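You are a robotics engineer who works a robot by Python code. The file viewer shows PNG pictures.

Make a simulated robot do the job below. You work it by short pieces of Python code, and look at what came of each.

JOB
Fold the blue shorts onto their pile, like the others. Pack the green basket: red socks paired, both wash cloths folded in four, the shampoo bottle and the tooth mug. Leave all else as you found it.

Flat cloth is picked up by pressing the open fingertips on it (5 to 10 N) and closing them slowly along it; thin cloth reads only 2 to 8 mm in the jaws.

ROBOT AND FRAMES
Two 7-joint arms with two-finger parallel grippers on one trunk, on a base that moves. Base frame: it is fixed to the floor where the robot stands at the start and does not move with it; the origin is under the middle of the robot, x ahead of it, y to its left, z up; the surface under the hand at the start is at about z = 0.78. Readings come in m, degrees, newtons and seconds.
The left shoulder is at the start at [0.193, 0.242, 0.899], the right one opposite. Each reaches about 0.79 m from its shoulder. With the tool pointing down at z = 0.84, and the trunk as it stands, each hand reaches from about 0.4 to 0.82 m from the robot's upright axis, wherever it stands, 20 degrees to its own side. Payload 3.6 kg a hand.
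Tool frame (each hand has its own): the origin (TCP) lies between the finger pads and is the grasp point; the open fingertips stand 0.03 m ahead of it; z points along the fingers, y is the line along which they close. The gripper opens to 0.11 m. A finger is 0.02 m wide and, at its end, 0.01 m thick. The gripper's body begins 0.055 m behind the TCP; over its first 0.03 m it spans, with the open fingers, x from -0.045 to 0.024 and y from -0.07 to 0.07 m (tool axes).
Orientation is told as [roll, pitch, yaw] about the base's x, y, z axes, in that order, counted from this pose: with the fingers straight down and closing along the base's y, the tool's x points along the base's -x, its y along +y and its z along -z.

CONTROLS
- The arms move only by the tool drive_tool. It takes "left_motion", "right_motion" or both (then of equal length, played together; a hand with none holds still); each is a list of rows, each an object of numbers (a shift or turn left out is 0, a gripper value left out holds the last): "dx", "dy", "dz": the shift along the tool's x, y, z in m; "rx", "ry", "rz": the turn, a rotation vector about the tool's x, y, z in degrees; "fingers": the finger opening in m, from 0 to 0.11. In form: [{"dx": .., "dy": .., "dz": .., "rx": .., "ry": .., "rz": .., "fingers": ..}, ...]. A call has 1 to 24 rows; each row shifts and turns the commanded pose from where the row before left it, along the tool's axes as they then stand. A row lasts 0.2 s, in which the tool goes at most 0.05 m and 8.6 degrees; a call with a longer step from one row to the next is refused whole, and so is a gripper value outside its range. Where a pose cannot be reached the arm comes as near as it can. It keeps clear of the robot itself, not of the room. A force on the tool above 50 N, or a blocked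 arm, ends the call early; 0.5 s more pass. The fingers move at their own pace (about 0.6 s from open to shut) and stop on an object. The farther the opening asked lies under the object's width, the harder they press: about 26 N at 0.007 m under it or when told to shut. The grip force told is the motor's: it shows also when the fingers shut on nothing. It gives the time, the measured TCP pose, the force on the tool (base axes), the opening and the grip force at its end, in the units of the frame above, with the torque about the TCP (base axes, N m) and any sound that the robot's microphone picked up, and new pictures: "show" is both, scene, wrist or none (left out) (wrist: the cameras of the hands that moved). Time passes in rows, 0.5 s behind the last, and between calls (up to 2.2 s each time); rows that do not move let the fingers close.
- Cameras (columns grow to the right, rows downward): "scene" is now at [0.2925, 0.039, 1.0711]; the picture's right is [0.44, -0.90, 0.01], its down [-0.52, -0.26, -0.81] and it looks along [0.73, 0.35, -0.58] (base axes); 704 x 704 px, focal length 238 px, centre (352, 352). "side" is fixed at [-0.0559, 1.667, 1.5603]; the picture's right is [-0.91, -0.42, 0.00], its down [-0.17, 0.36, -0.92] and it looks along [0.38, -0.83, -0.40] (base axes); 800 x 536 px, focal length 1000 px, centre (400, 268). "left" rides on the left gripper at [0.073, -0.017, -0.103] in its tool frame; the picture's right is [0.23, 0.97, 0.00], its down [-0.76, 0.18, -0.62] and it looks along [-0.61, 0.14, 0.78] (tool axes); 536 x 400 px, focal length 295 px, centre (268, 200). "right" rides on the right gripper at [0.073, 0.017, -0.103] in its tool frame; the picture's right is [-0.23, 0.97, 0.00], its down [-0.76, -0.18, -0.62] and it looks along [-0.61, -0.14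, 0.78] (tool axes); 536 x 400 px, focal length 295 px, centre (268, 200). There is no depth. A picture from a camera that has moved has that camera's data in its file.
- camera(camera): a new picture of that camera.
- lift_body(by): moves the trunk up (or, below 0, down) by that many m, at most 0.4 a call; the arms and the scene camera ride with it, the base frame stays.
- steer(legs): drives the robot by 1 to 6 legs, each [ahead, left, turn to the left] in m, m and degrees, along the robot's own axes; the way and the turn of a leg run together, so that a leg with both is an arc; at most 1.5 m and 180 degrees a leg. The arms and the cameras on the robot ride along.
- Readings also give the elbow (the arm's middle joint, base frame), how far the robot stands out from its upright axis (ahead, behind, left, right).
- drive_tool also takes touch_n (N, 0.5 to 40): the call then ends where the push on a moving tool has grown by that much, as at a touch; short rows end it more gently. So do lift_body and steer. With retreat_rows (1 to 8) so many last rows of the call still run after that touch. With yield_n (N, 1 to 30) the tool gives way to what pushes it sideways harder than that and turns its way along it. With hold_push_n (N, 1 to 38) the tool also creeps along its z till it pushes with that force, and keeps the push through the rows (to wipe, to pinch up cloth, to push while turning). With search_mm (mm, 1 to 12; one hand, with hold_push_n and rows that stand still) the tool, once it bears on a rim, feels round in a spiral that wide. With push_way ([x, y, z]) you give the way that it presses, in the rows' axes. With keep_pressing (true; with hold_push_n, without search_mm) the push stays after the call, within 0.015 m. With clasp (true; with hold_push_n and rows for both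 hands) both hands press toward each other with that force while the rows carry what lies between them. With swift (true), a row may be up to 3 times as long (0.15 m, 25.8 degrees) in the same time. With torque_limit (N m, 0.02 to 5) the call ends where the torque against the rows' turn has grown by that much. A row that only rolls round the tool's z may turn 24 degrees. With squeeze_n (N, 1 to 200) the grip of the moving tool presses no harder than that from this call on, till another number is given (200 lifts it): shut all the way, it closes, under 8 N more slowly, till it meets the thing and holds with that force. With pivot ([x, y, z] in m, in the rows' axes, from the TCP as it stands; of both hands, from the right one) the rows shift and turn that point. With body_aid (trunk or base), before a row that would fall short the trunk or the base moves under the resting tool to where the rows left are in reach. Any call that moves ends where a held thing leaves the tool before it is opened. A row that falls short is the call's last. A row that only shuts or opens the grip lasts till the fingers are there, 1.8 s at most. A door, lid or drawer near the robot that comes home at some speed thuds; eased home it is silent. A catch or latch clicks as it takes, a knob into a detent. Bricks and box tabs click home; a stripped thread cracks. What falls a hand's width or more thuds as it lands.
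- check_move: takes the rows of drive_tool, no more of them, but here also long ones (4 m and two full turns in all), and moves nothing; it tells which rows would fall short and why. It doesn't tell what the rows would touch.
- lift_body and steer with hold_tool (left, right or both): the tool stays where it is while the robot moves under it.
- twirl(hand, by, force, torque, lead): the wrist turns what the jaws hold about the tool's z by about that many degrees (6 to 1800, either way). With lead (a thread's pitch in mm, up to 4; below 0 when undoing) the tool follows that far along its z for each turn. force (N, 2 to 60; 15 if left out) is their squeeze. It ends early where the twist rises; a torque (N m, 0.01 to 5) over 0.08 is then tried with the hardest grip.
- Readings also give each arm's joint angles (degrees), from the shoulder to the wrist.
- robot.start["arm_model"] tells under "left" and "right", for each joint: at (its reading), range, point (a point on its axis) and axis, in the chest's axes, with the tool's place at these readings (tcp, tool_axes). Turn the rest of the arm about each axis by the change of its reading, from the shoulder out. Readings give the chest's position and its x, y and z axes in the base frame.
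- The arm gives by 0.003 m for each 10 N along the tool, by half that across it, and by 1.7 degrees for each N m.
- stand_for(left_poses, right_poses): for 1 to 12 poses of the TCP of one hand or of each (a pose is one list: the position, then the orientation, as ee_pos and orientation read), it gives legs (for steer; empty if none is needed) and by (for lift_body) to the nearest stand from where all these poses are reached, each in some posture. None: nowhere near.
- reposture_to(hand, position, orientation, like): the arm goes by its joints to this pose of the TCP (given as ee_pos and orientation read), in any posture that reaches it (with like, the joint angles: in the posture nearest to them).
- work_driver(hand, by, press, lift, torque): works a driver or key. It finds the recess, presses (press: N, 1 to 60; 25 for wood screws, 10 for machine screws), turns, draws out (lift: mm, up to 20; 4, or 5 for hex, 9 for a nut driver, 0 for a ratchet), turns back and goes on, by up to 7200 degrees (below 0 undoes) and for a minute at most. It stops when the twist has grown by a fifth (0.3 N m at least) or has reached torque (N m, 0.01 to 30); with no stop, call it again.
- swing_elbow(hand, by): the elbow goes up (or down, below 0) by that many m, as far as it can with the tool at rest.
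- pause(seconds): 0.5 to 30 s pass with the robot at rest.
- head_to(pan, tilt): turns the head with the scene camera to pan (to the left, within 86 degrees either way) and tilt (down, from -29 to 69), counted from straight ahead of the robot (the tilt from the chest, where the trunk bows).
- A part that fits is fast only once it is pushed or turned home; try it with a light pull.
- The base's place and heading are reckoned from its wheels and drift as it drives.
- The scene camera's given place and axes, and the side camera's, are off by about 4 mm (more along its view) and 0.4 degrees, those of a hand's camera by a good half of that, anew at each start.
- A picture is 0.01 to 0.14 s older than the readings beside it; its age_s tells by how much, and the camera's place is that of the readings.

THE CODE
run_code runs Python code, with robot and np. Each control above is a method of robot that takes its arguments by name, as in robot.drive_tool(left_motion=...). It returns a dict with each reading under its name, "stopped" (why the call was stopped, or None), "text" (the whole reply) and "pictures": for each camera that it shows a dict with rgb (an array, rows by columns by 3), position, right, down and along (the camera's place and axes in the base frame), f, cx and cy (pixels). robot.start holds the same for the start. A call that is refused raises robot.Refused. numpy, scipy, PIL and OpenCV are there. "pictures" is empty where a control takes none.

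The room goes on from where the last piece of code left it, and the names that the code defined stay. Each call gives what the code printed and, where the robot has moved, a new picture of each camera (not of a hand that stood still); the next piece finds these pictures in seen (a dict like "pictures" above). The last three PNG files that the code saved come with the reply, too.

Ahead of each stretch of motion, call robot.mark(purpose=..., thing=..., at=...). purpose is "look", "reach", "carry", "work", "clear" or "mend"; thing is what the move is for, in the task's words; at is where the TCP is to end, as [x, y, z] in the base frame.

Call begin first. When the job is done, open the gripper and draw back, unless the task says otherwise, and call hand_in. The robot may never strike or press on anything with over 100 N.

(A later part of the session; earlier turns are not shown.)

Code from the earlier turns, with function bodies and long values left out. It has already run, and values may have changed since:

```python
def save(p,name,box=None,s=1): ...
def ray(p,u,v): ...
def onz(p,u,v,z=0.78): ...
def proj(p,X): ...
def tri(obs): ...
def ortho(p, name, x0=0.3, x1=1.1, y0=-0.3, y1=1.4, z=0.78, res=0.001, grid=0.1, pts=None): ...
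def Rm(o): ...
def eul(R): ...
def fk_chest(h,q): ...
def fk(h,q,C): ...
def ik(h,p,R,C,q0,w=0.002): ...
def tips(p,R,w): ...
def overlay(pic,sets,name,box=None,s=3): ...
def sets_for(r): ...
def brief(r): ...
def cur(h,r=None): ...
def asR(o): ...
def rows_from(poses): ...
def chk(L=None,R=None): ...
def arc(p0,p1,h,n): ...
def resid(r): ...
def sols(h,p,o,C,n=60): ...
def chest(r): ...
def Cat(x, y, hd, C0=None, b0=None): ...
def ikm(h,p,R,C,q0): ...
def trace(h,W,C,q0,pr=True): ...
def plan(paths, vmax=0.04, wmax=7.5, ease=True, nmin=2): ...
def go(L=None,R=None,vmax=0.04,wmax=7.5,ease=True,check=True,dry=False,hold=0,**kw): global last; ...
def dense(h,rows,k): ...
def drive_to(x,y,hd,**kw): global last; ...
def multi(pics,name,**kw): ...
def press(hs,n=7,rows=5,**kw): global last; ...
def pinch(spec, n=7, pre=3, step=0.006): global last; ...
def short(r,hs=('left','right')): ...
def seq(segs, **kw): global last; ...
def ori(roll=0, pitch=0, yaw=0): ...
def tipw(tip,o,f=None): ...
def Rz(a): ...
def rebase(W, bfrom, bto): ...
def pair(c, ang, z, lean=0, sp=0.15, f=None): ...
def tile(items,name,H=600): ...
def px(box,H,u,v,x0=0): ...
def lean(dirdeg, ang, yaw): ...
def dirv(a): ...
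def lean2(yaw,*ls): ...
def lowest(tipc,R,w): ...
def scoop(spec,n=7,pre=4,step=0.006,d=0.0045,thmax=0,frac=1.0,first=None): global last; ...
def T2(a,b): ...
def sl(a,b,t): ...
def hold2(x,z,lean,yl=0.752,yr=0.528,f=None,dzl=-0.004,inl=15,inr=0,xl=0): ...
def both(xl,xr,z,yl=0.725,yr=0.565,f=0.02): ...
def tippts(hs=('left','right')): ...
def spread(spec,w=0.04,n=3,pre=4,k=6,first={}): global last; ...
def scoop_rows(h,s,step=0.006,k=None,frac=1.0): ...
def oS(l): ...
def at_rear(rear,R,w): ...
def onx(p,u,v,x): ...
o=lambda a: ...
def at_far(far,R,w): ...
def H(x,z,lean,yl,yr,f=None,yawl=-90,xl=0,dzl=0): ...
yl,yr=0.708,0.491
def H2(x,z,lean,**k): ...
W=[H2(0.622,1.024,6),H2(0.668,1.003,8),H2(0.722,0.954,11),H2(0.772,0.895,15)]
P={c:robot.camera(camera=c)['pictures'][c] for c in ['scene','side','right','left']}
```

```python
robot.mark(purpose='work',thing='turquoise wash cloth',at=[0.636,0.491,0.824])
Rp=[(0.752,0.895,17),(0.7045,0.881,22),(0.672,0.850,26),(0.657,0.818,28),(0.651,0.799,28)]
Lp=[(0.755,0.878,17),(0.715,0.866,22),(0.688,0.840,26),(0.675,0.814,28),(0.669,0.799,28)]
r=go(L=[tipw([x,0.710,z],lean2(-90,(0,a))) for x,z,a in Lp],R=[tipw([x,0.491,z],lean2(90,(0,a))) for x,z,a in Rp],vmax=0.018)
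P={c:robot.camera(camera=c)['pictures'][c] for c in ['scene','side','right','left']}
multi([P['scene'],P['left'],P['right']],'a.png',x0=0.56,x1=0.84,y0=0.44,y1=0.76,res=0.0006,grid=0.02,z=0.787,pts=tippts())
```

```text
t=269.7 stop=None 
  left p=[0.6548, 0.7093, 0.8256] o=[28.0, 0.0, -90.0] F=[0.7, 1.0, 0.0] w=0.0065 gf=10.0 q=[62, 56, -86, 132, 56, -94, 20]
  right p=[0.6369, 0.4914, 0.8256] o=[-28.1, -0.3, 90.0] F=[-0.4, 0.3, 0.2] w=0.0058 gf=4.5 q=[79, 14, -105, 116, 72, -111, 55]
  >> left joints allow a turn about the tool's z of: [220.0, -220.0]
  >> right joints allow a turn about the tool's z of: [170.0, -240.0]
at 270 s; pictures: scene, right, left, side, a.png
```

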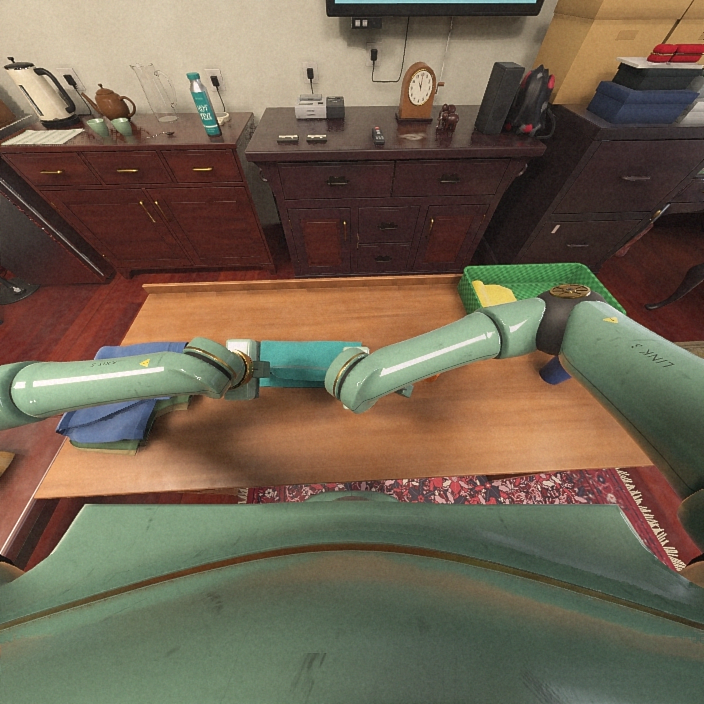

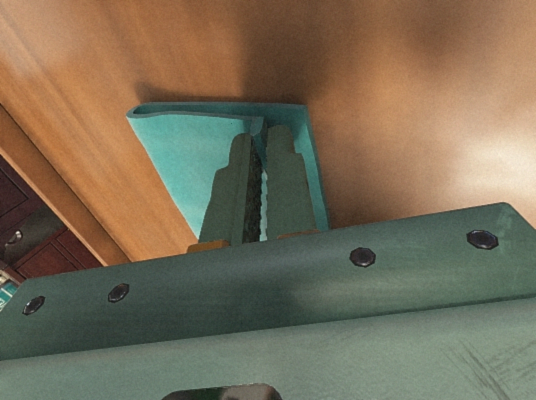

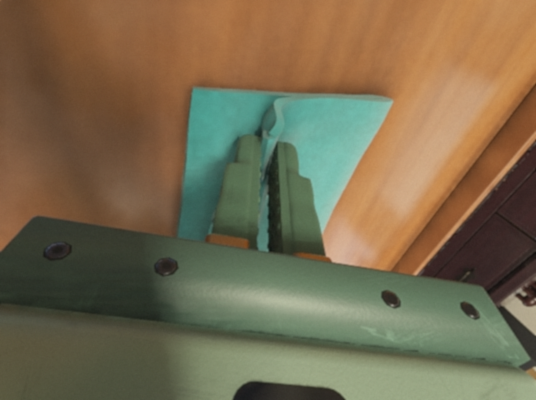

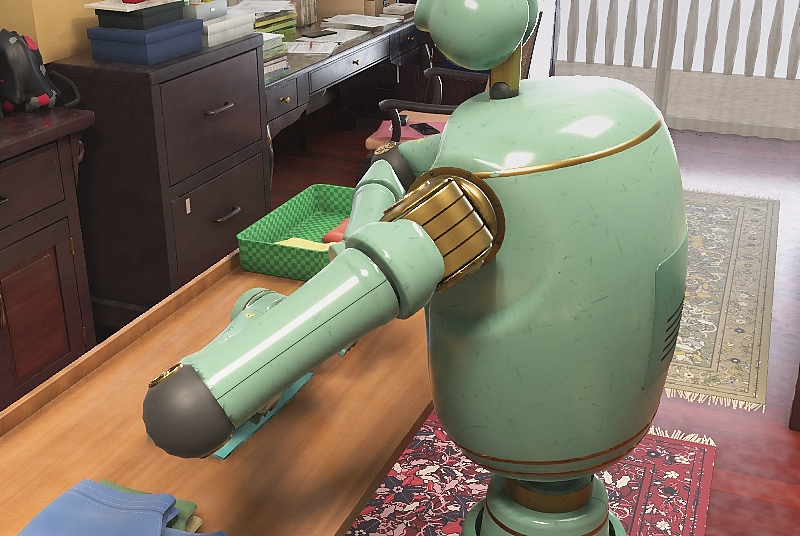

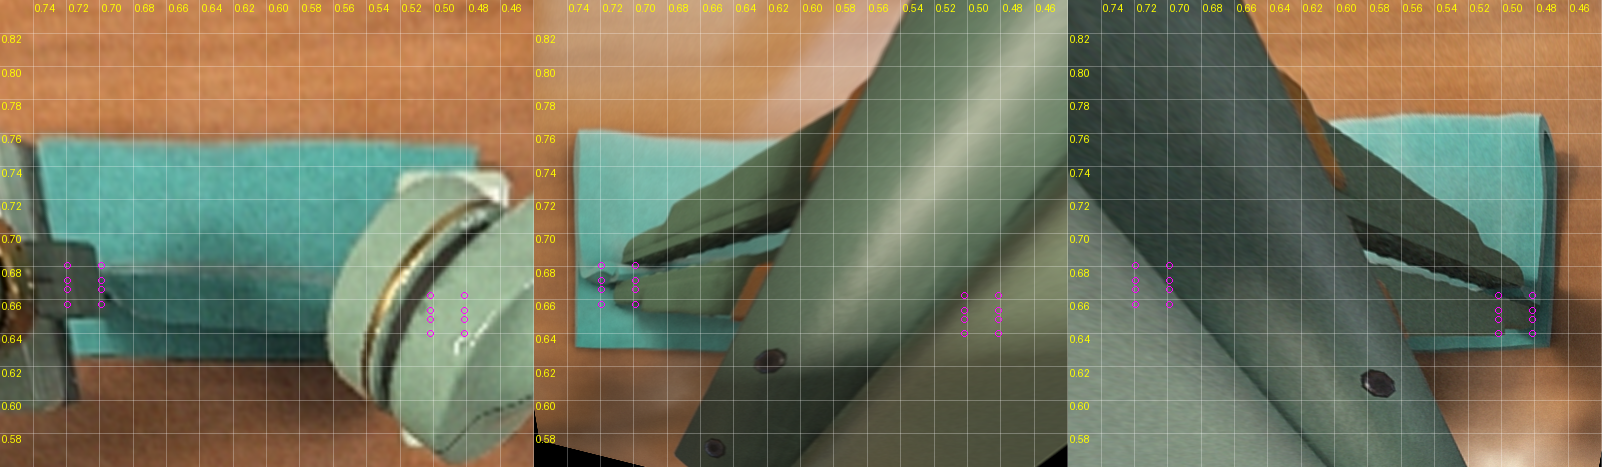

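```python
robot.mark(purpose='clear',thing='turquoise wash cloth',at=[0.635,0.491,0.87])
pl,Rl=cur('left');pr,Rr_=cur('right')
rl=pl+0.03*Rl[:,2]+Rl[:,1]*0.0033; rr=pr+0.03*Rr_[:,2]-Rr_[:,1]*0.003
def WL(d,a,w):
    R=lean2(-90,(0,a));return (rl+d-R[:,1]*w/2-0.03*R[:,2],R,w)
def WR(d,a,w):
    R=lean2(90,(0,a));return (rr+d+R[:,1]*w/2-0.03*R[:,2],R,w)
r=seq([(3,{'left':WL([0.001,0,0.001],14,0.022),'right':WR([0.001,0,0.001],14,0.02)}),
       (3,{'left':WL([0.002,0,0.004],3,0.052),'right':WR([0.002,0,0.004],3,0.042)}),
       (2,{'left':WL([0.003,0,0.04],2,0.055),'right':WR([0.003,0,0.04],2,0.045)})])
P={c:robot.camera(camera=c)['pictures'][c] for c in ['scene','side','right','left']}
multi([P['scene'],P['left'],P['right']],'a.png',x0=0.56,x1=0.84,y0=0.44,y1=0.76,res=0.0006,grid=0.02,z=0.787)
```

```text
t=271.8 stop=None 
  left p=[0.6473, 0.7093, 0.8704] o=[2.3, -0.1, -90.0] F=[-0.1, 0.2, -0.5] w=0.0547 gf=0.1 q=[77, 53, -84, 124, 102, -105, 14]
  right p=[0.6336, 0.4914, 0.869] o=[-2.1, 0.1, 90.3] F=[-0.3, 0.1, -0.4] w=0.0450 gf=0.0 q=[86, 15, -95, 108, 105, -105, 37]
  >> left joints allow a turn about the tool's z of: [190.0, -160.0]
  >> right joints allow a turn about the tool's z of: [140.0, -220.0]
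at 272 s; pictures: scene, right, left, side, a.png
```

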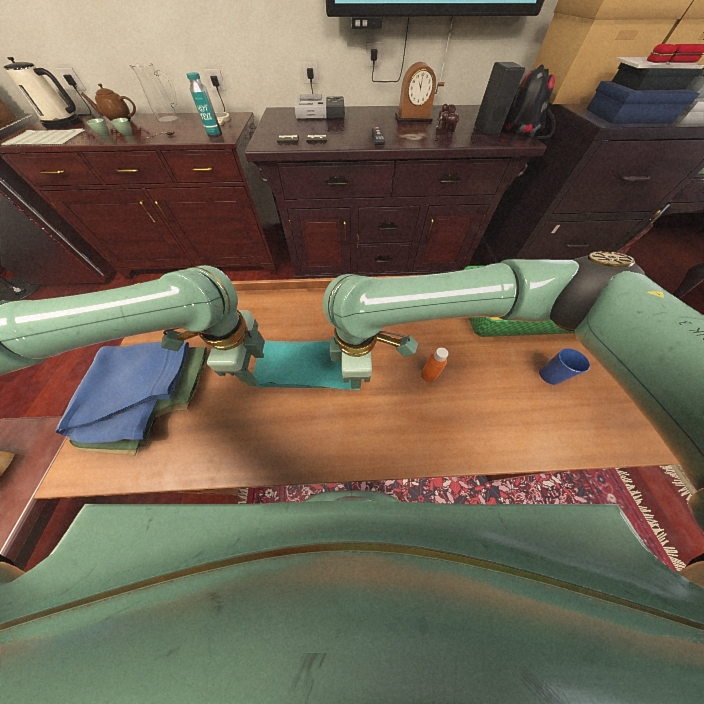

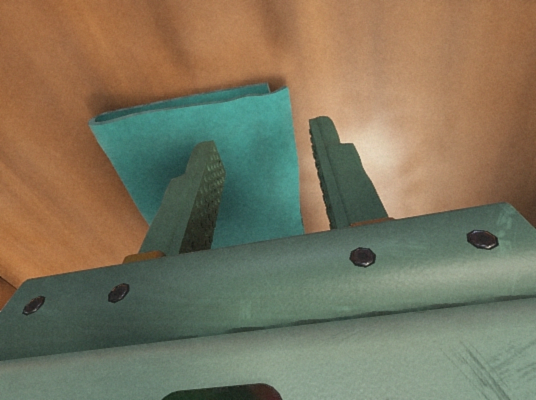

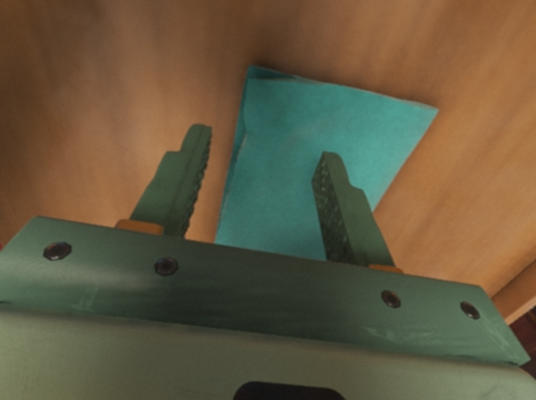

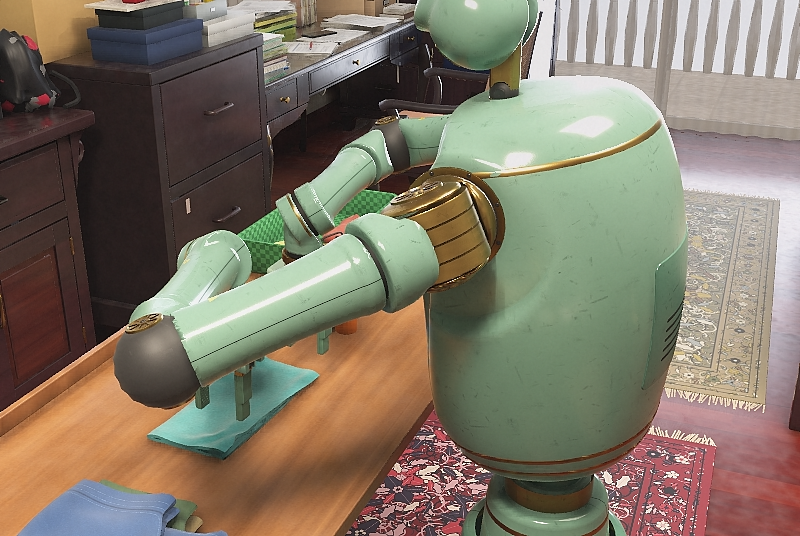

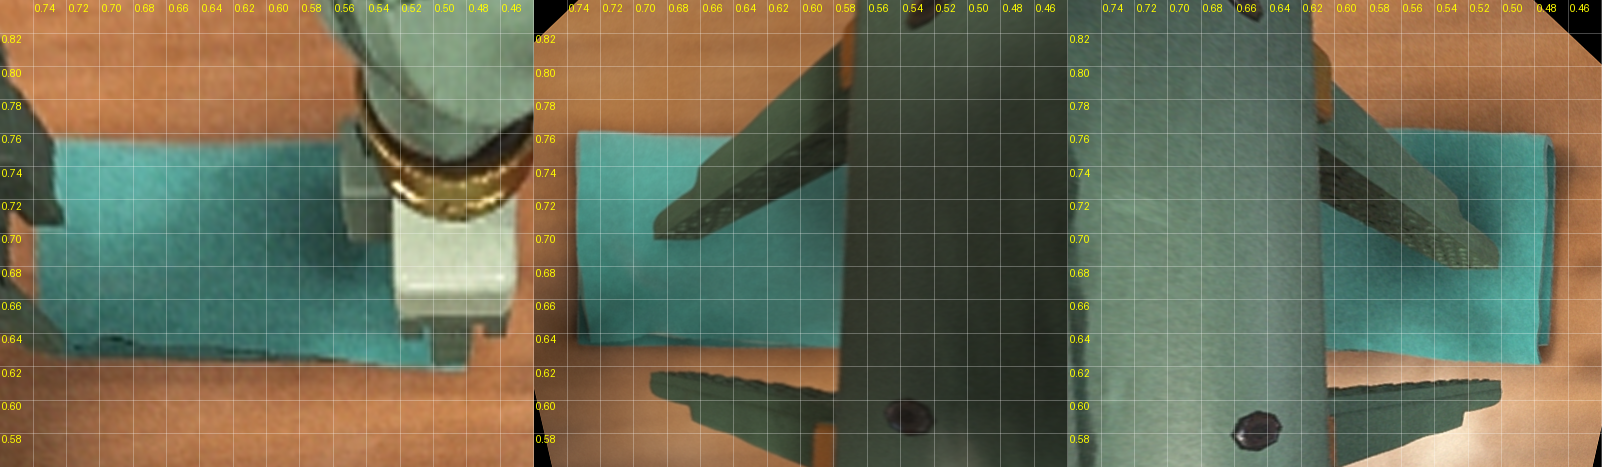

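```python
robot.mark(purpose='reach',thing='turquoise wash cloth',at=[0.696,0.735,0.845])
RL=lean2(0,(-90,8))
r=go(L=[tipw([0.66,0.715,0.855],lean2(-65,(-90,2))),tipw([0.685,0.728,0.85],lean2(-25,(-90,5))),tipw([0.697,0.731,0.818],RL,0.052)],
     R=[tipw([0.65,0.465,0.90],lean2(75)),tipw([0.69,0.37,0.95],lean2(35)),tipw([0.70,0.25,0.96],lean2(0),0.06)],vmax=0.04)
if r:
    P={c:robot.camera(camera=c)['pictures'][c] for c in ['scene','side','right','left']}
    multi([P['scene'],P['left'],P['side']],'a.png',x0=0.56,x1=0.84,y0=0.44,y1=0.78,res=0.0006,grid=0.02,z=0.787,pts=tippts(['left']))
```

```text
t=275.6 stop=None 
  left p=[0.6963, 0.7353, 0.847] o=[-7.9, 0.3, -0.3] F=[-0.6, 0.4, -0.3] w=0.0518 gf=0.0 q=[78, 54, -86, 109, 105, -89, 80]
  right p=[0.6984, 0.2496, 0.9898] o=[0.0, 0.0, -0.2] F=[-0.2, 0.1, -0.3] w=0.0601 gf=0.0 q=[112, 54, -102, 114, 128, -103, 91]
  >> left joints allow a turn about the tool's z of: [260.0, -90.0]
  >> right joints allow a turn about the tool's z of: [100.0, -300.0]
at 276 s; pictures: scene, right, left, side, a.png
```

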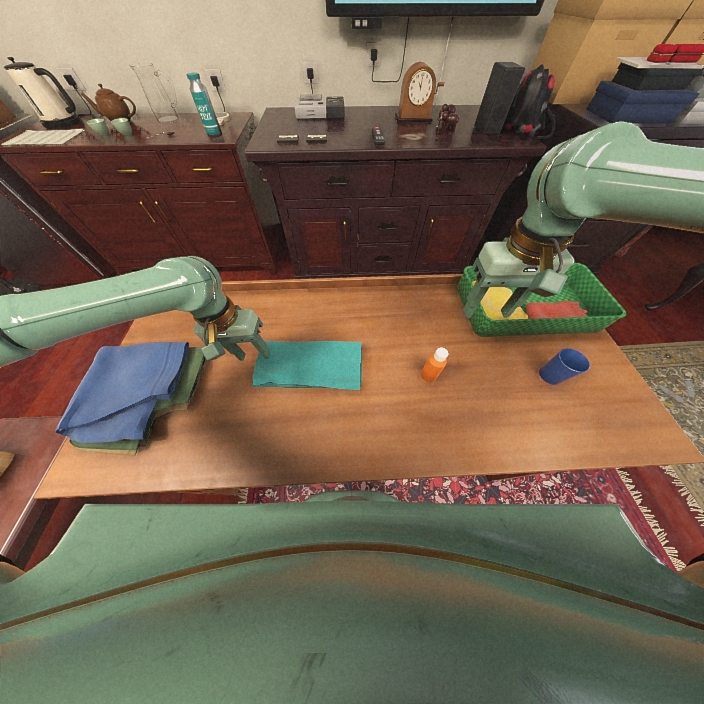

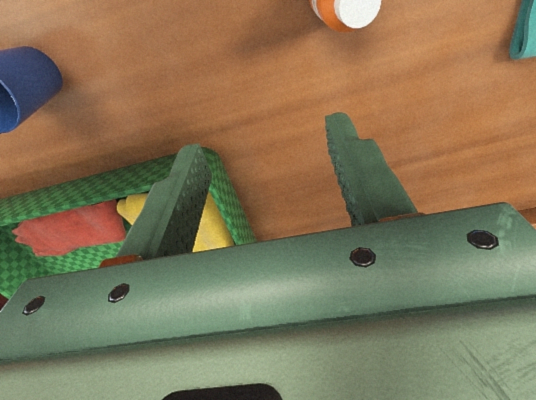

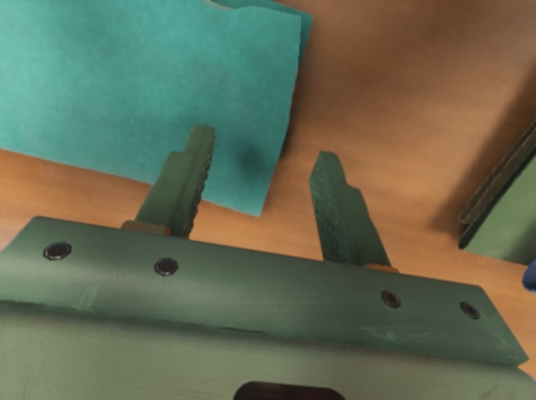

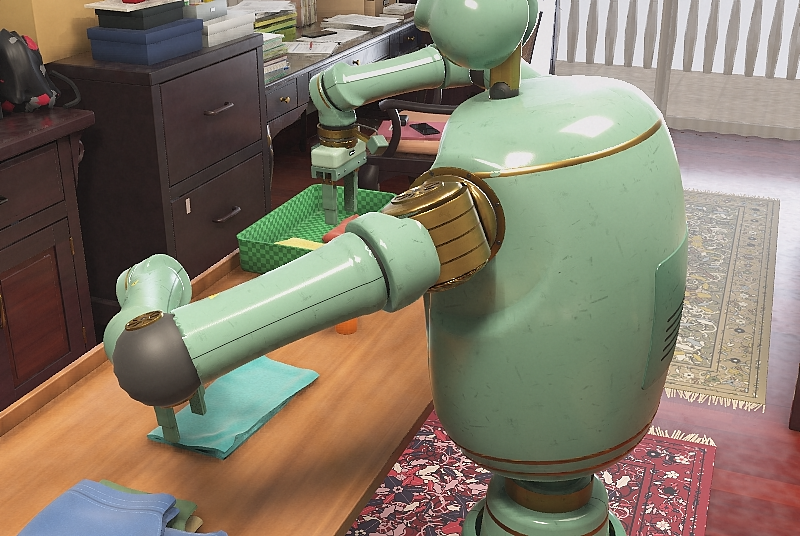

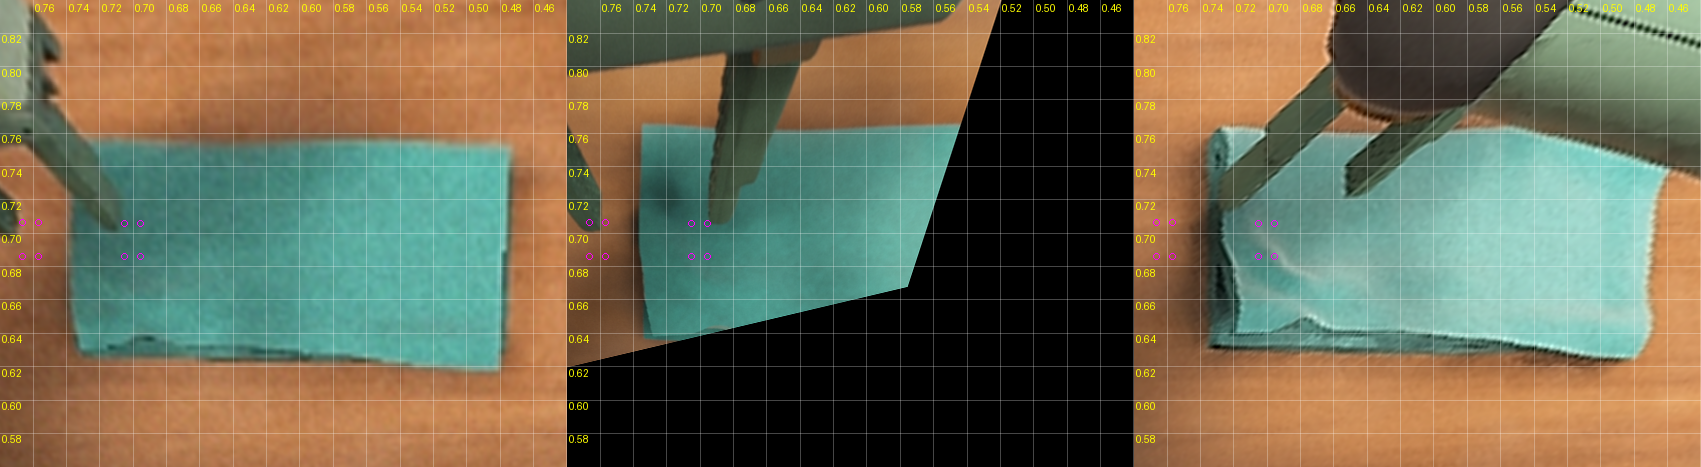

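```python
robot.mark(purpose='reach',thing='turquoise wash cloth',at=[0.699,0.735,0.819])
r=go(L=[tipw([0.699,0.731,0.790],RL,0.052)],vmax=0.02)
robot.mark(purpose='work',thing='turquoise wash cloth',at=[0.699,0.712,0.816])
r=scoop({'left':-1},n=7,pre=4)
P={c:robot.camera(camera=c)['pictures'][c] for c in ['scene','side','left']}
u,v=proj(P['side'],[0.70,0.70,0.8]);u2,v2=proj(P['scene'],[0.70,0.68,0.8])
tile([(P['side'],(int(u-70),int(v-60),int(u+70),int(v+50))),(P['left'],(130,0,400,250))],'a.png')
```

```text
t=276.5 stop=None 
  left p=[0.6993, 0.7352, 0.8197] o=[-7.8, -0.2, 0.2] F=[-0.2, 0.5, -0.3] w=0.0518 gf=0.1 q=[75, 53, -86, 106, 100, -86, 78]
  >> left joints allow a turn about the tool's z of: [250.0, -90.0]
t=284.5 stop=None 
  left p=[0.6992, 0.712, 0.8148] o=[-8.2, -0.4, 0.2] F=[0.1, 2.6, 6.8] w=0.0083 gf=12.1 q=[74, 50, -86, 106, 99, -86, 81]
  >> left_mean force: [-0.02, 2.65, 6.76]
  >> right_mean force: [-0.08, 0.28, -0.29]
  >> left joints allow a turn about the tool's z of: [250.0, -90.0]
at 285 s; pictures: scene, left, side, a.png
```

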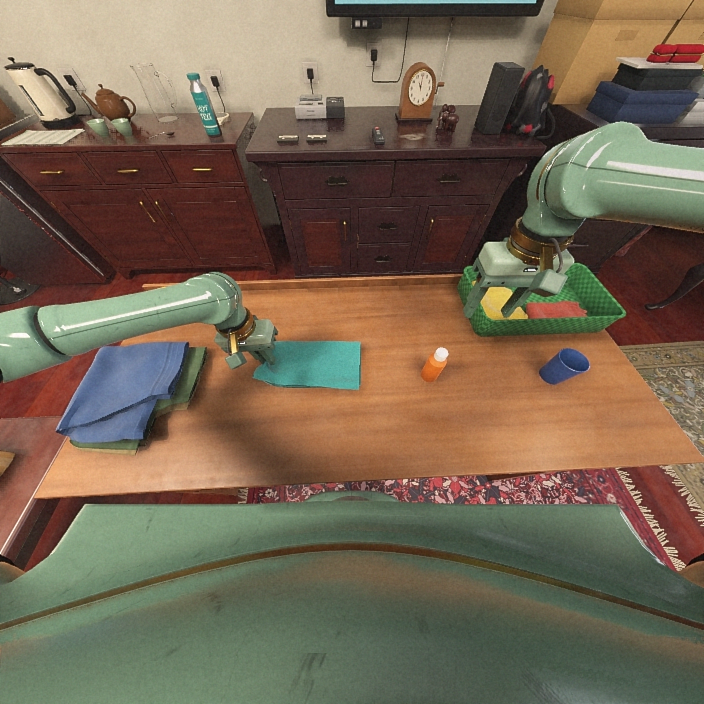

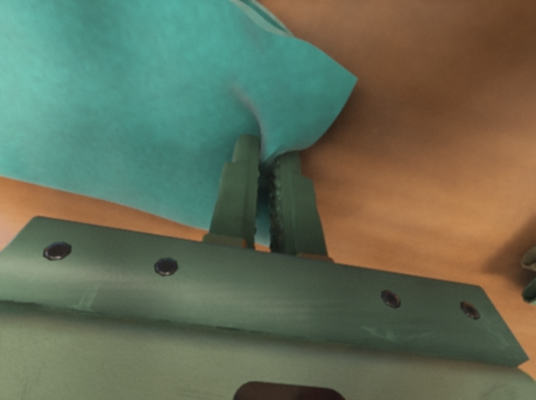

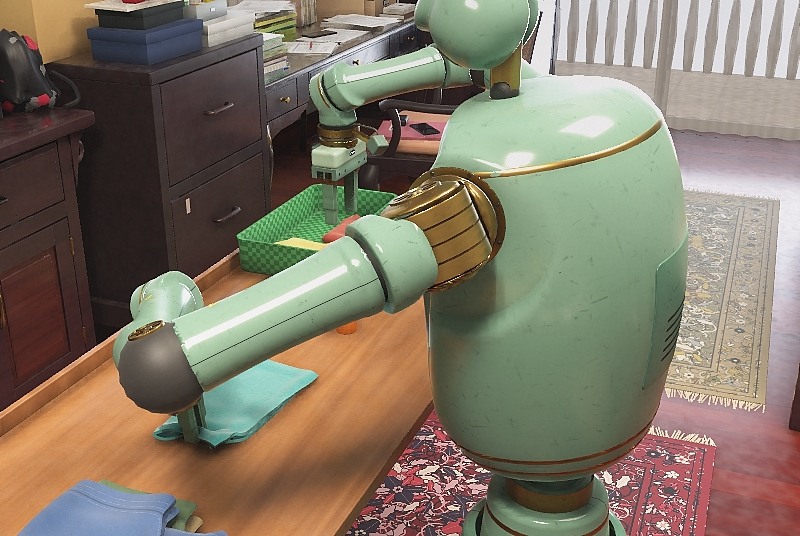

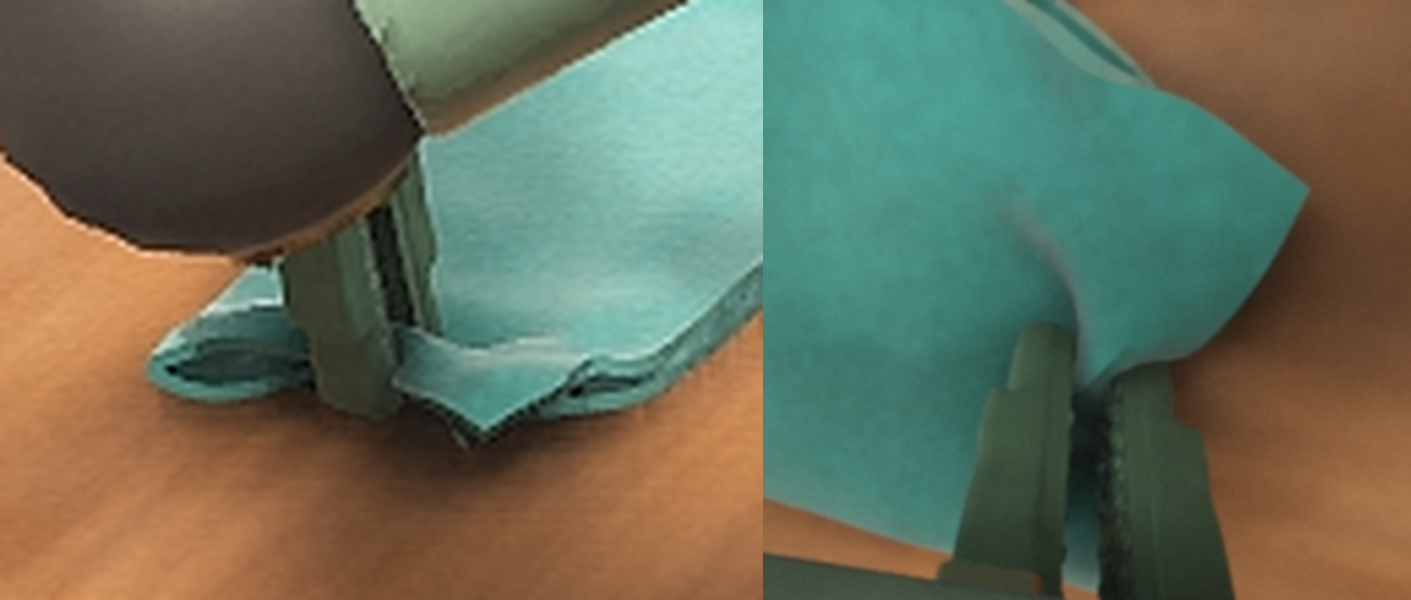

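```python
robot.mark(purpose='work',thing='turquoise wash cloth',at=[0.697,0.62,0.915])
r=go(L=[tipw([0.699,0.703,0.815],lean2(0,(-90,6))),tipw([0.698,0.675,0.86],lean2(0,(-90,2))),tipw([0.697,0.625,0.888],lean2(0,(90,6)))],vmax=0.02)
P={c:robot.camera(camera=c)['pictures'][c] for c in ['scene','side','left']}
u,v=proj(P['side'],[0.70,0.62,0.84]);u2,v2=proj(P['scene'],[0.70,0.6,0.83])
tile([(P['side'],(int(u-90),int(v-70),int(u+90),int(v+70))),(P['scene'],(int(u2-60),int(v2-50),int(u2+70),int(v2+50)))],'a.png')
```

```text
t=286.7 stop=None 
  left p=[0.6977, 0.6204, 0.9155] o=[5.9, 0.4, 0.3] F=[-0.1, -0.3, -0.5] w=0.0065 gf=8.2 q=[96, 30, -96, 106, 118, -109, 112]
  >> left joints allow a turn about the tool's z of: [310.0, -90.0]
at 287 s; pictures: scene, left, side, a.png
```

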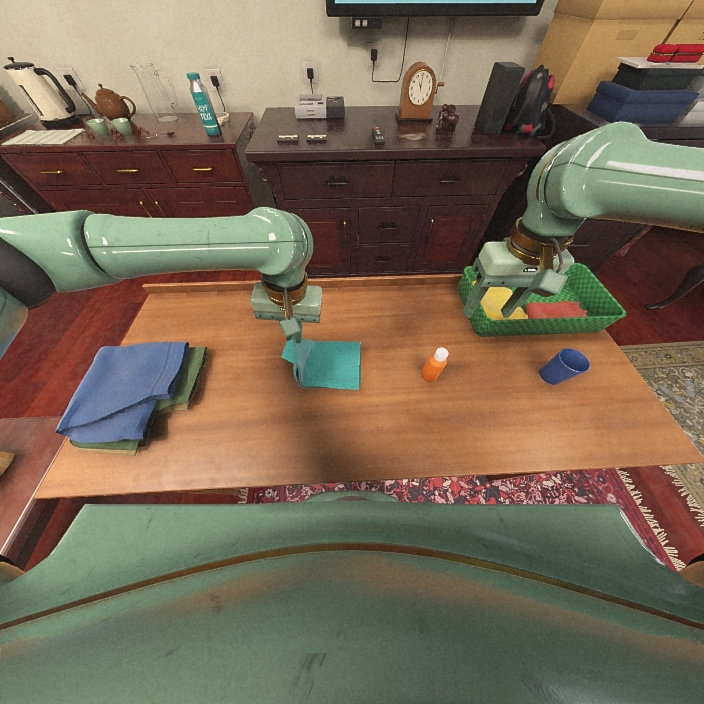

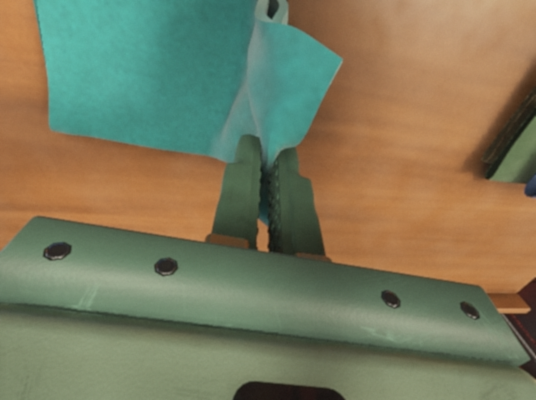

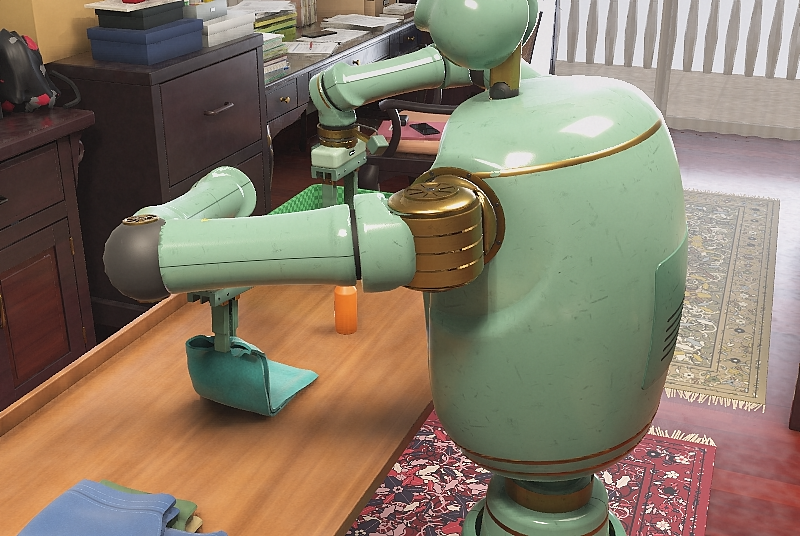

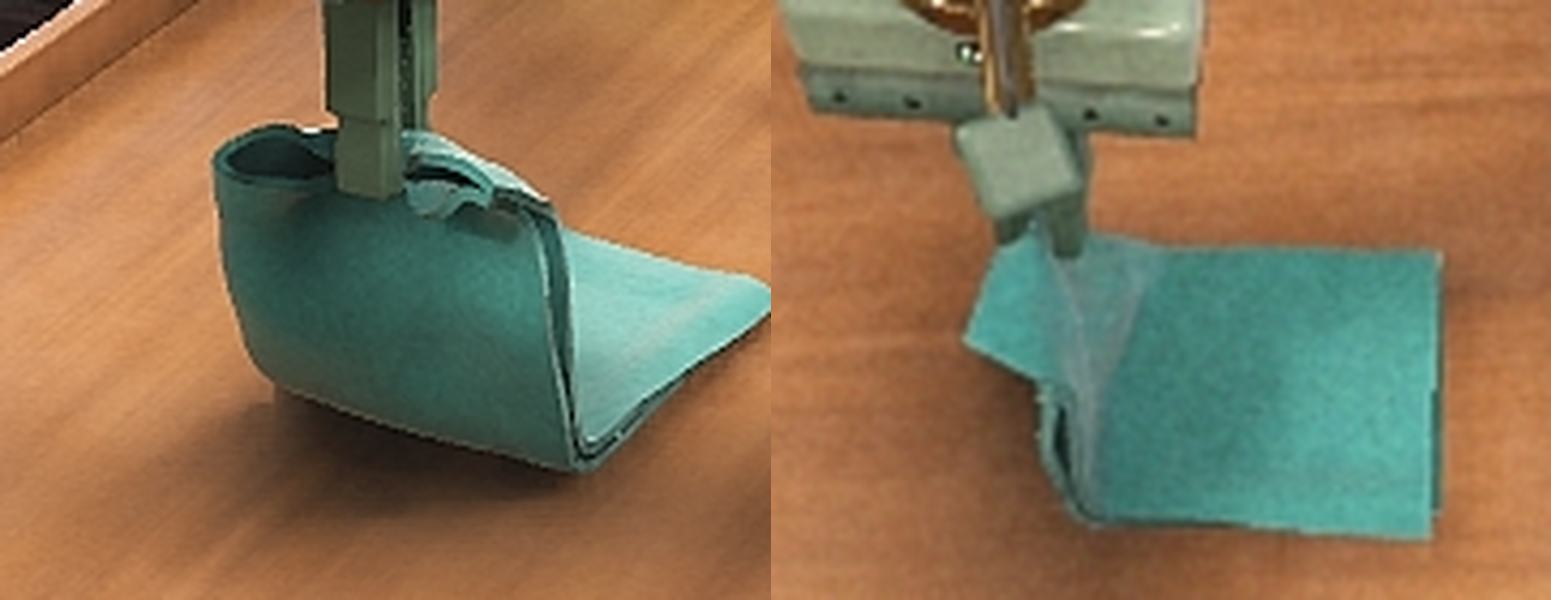

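```python
robot.mark(purpose='work',thing='turquoise wash cloth',at=[0.695,0.496,0.832])
r=go(L=[tipw([0.696,0.575,0.882],lean2(0,(90,14))),tipw([0.695,0.535,0.852],lean2(0,(90,21))),tipw([0.695,0.515,0.821],lean2(0,(90,24))),tipw([0.695,0.509,0.805],lean2(0,(90,25)))],vmax=0.018)
P={c:robot.camera(camera=c)['pictures'][c] for c in ['scene','side','left']}
multi([P['scene'],P['left'],P['side']],'a.png',x0=0.58,x1=0.82,y0=0.42,y1=0.66,res=0.0005,grid=0.02,z=0.79,pts=tippts(['left']))
u,v=proj(P['side'],[0.70,0.55,0.80])
save(P['side'],'b.png',(int(u-90),int(v-70),int(u+90),int(v+50)),5)
```

```text
t=289.3 stop=None 
  left p=[0.6943, 0.4977, 0.831] o=[25.1, -0.3, -0.1] F=[0.4, -1.4, -0.3] w=0.0065 gf=6.7 q=[91, -6, -109, 72, 121, -116, 120]
  >> left joints allow a turn about the tool's z of: [310.0, -70.0]
at 289 s; pictures: scene, left, side, a.png, b.png
```

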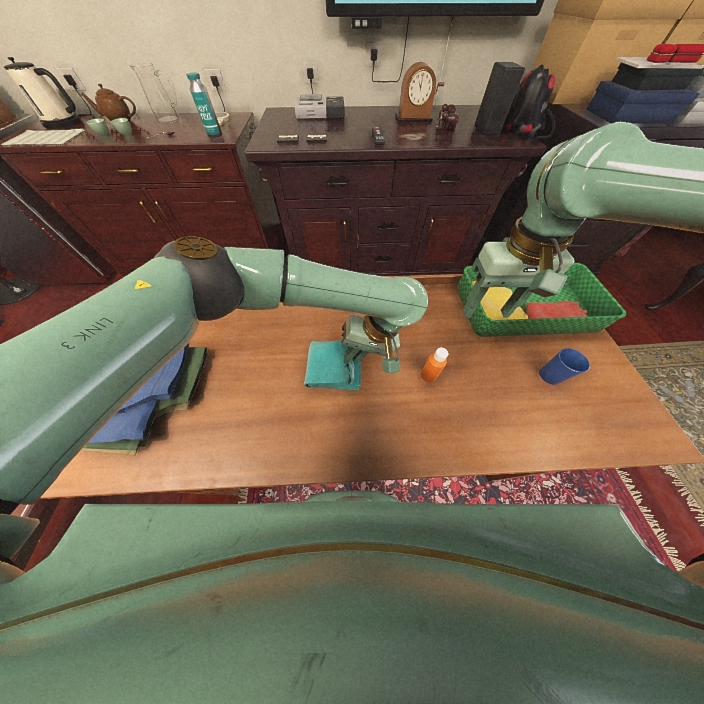

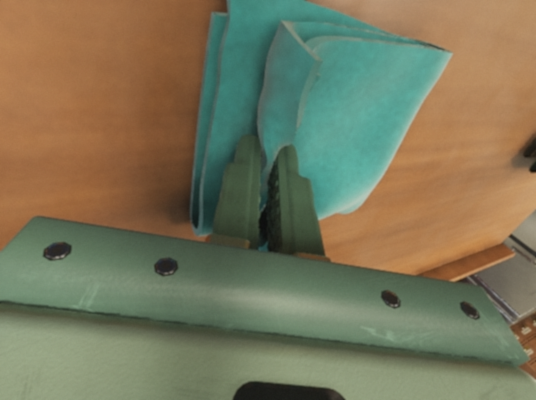

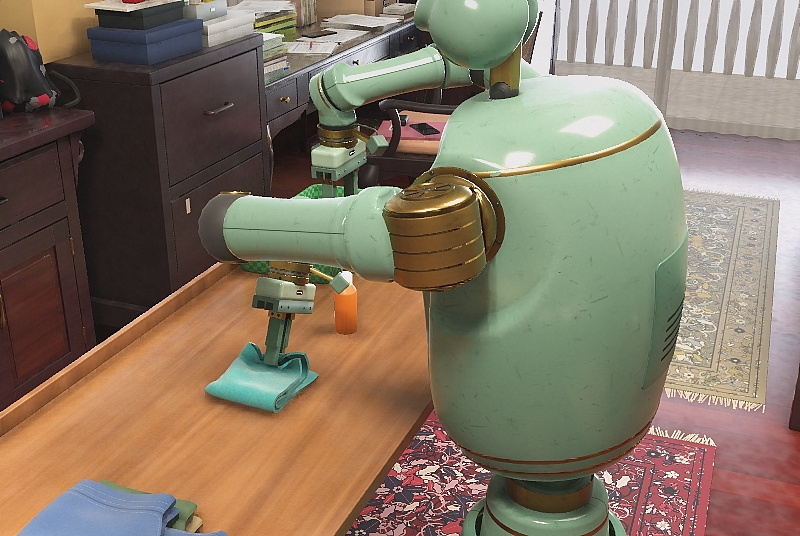

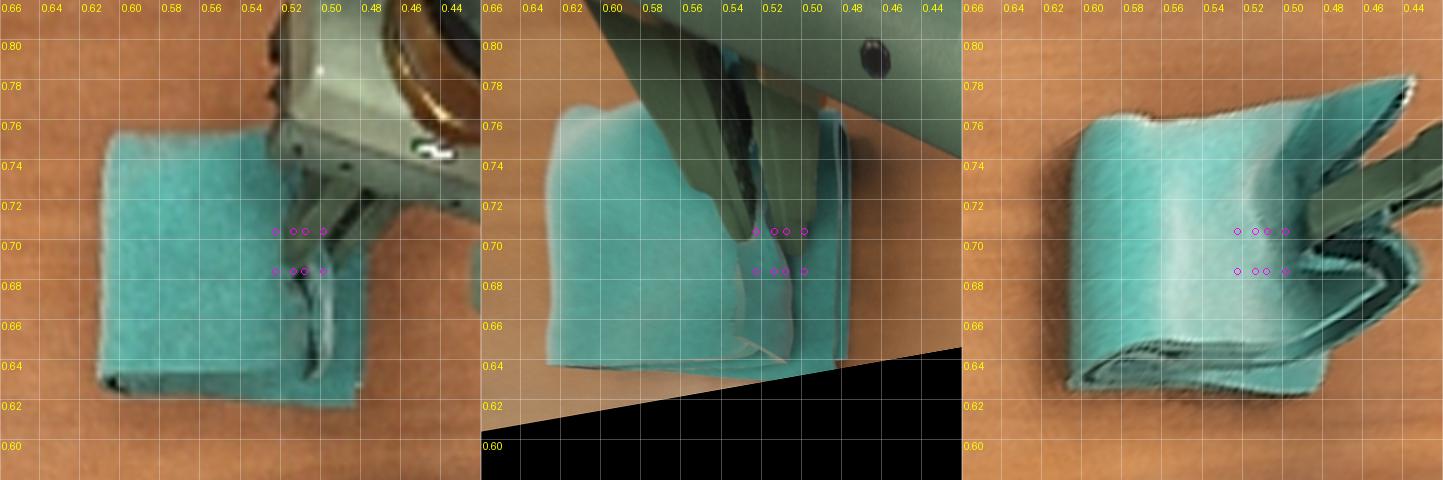

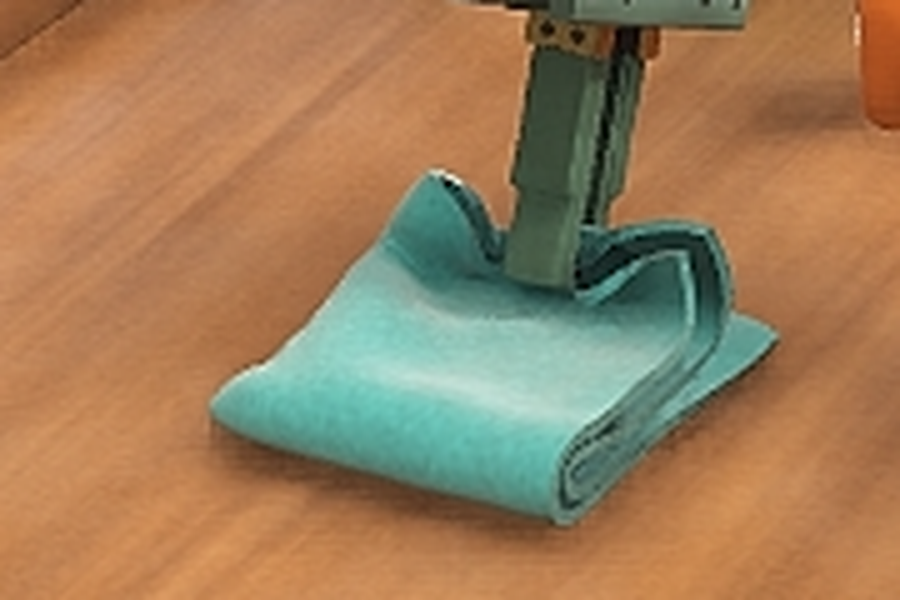

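```python
robot.mark(purpose='clear',thing='turquoise wash cloth',at=[0.695,0.48,0.838])
p,R=cur('left'); rear=p+0.03*R[:,2]+R[:,1]*0.0033
W1=at_rear(rear+[0,0,0.001],lean2(0,(90,12)),0.03)
W2=at_rear(rear+[0,-0.002,0.002],lean2(0,(90,3)),0.062)
r=seq([(3,{'left':W1}),(3,{'left':W2})])
P={c:robot.camera(camera=c)['pictures'][c] for c in ['scene','side','left']}
multi([P['scene'],P['left'],P['side']],'a.png',x0=0.58,x1=0.82,y0=0.42,y1=0.66,res=0.0005,grid=0.02,z=0.795,pts=tippts(['left']))
u,v=proj(P['side'],[0.70,0.55,0.80])
save(P['side'],'b.png',(int(u-90),int(v-70),int(u+90),int(v+50)),5)
```

```text
t=291.0 stop=None 
  left p=[0.6944, 0.4786, 0.8362] o=[3.3, 0.1, 0.0] F=[-0.3, -0.3, -0.5] w=0.0623 gf=0.1 q=[85, 6, -97, 85, 107, -101, 113]
  >> left joints allow a turn about the tool's z of: [290.0, -60.0]
at 291 s; pictures: scene, left, side, a.png, b.png
```

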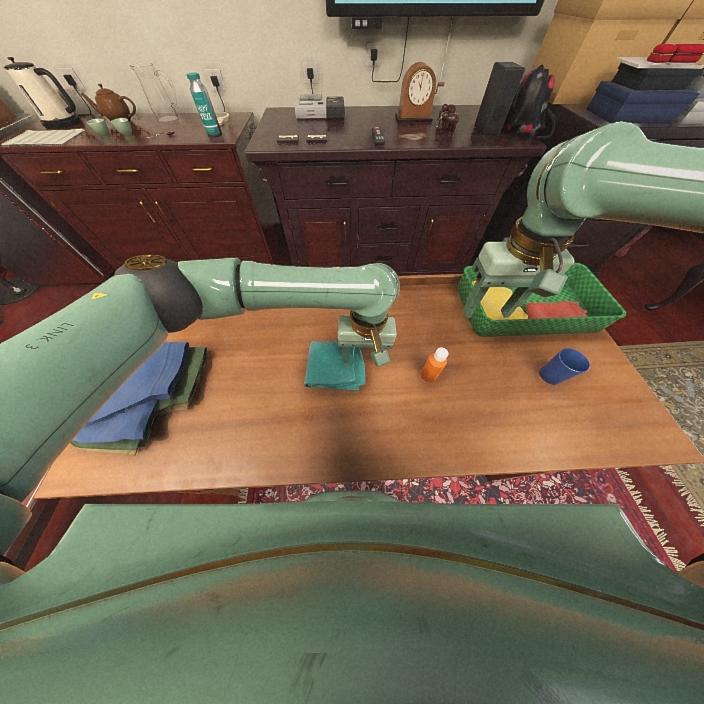

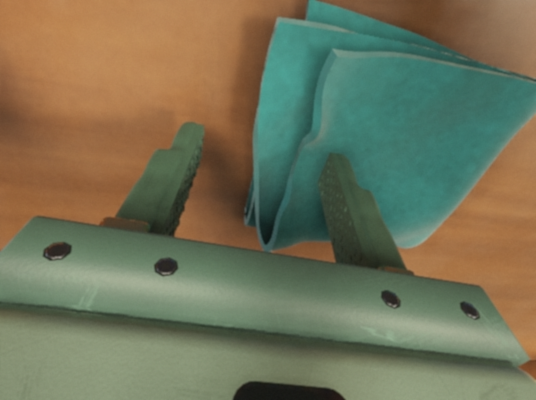

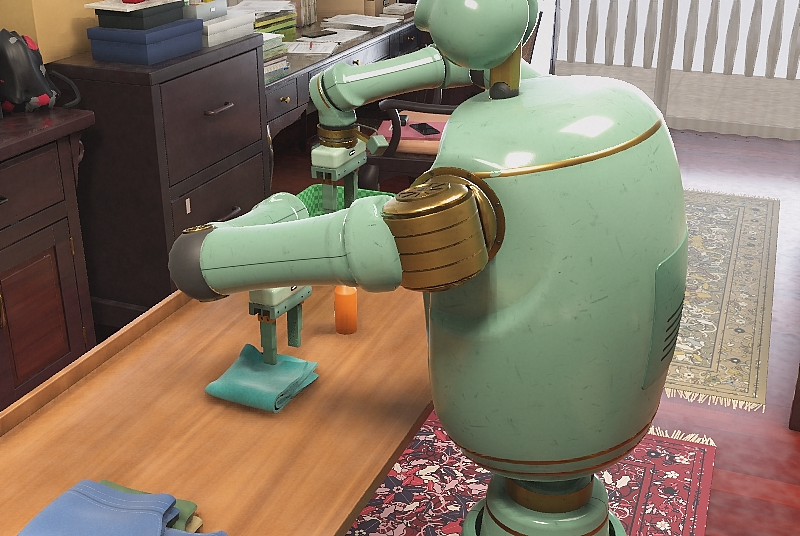

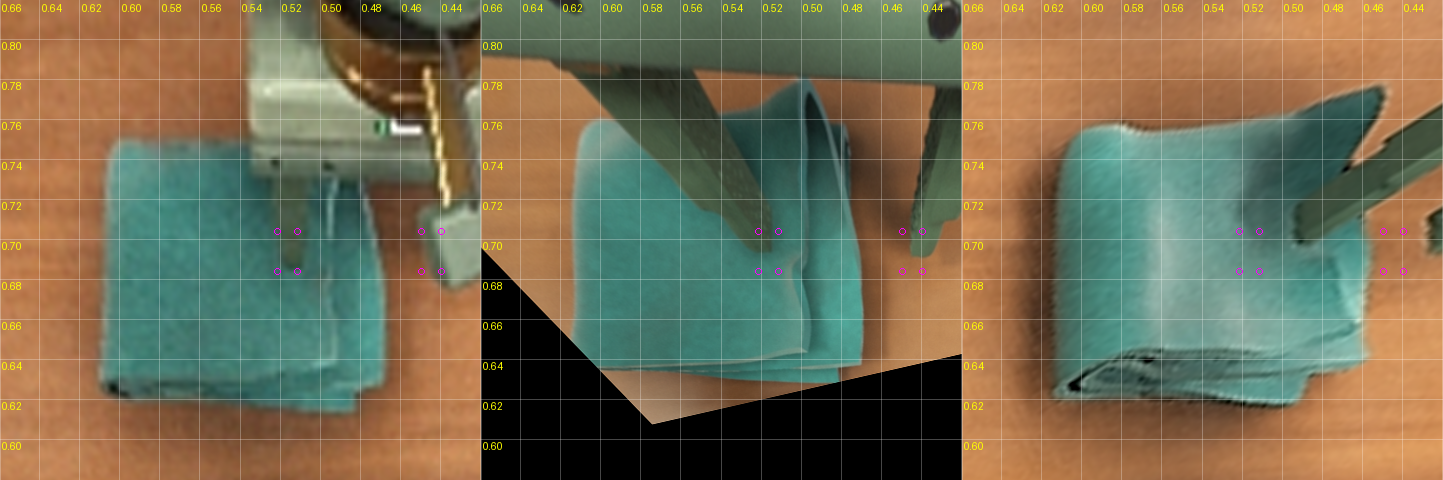

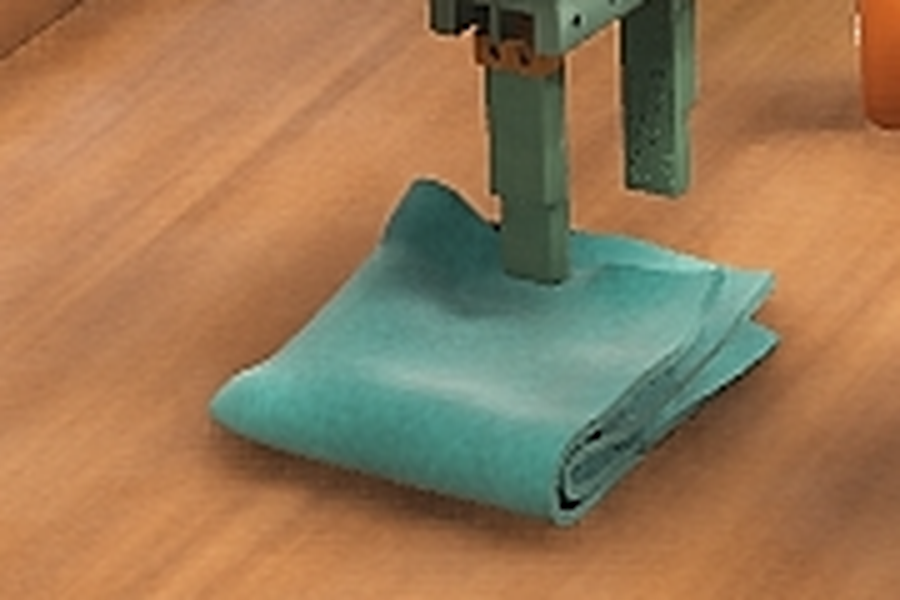

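```python
Rr=lean2(0,(-90,11))
robot.mark(purpose='reach',thing='turquoise wash cloth (folded)',at=[0.692,0.612,0.865])
r=go(L=[tipw([0.694,0.49,0.86],lean2(0),0.06),tipw([0.68,0.67,0.94],lean2(-5),0.06),tipw([0.63,0.85,0.97],lean2(-10),0.06)],
     R=[tipw([0.70,0.27,0.955],lean2(0),0.06),tipw([0.697,0.43,0.925],lean2(0,(-90,4)),0.062),tipw([0.692,0.606,0.835],Rr,0.062)],vmax=0.04)
if r:
    P={c:robot.camera(camera=c)['pictures'][c] for c in ['scene','side','right']}
    multi([P['scene'],P['right'],P['side']],'a.png',x0=0.58,x1=0.82,y0=0.42,y1=0.66,res=0.0005,grid=0.02,z=0.792,pts=tippts(['right']))
```

```text
t=294.3 stop=None 
  left p=[0.6312, 0.8508, 0.999] o=[0.1, 0.0, -10.1] F=[-0.2, 0.0, -0.4] w=0.0594 gf=0.1 q=[100, 78, -85, 125, 132, -116, 76]
  right p=[0.692, 0.612, 0.8642] o=[-10.9, 0.2, -0.3] F=[0.1, 0.1, -0.1] w=0.0630 gf=0.0 q=[96, -19, -110, 59, 125, -100, 109]
  >> left joints allow a turn about the tool's z of: [280.0, -100.0]
  >> right joints allow a turn about the tool's z of: [70.0, -290.0]
at 294 s; pictures: scene, right, left, side, a.png
```

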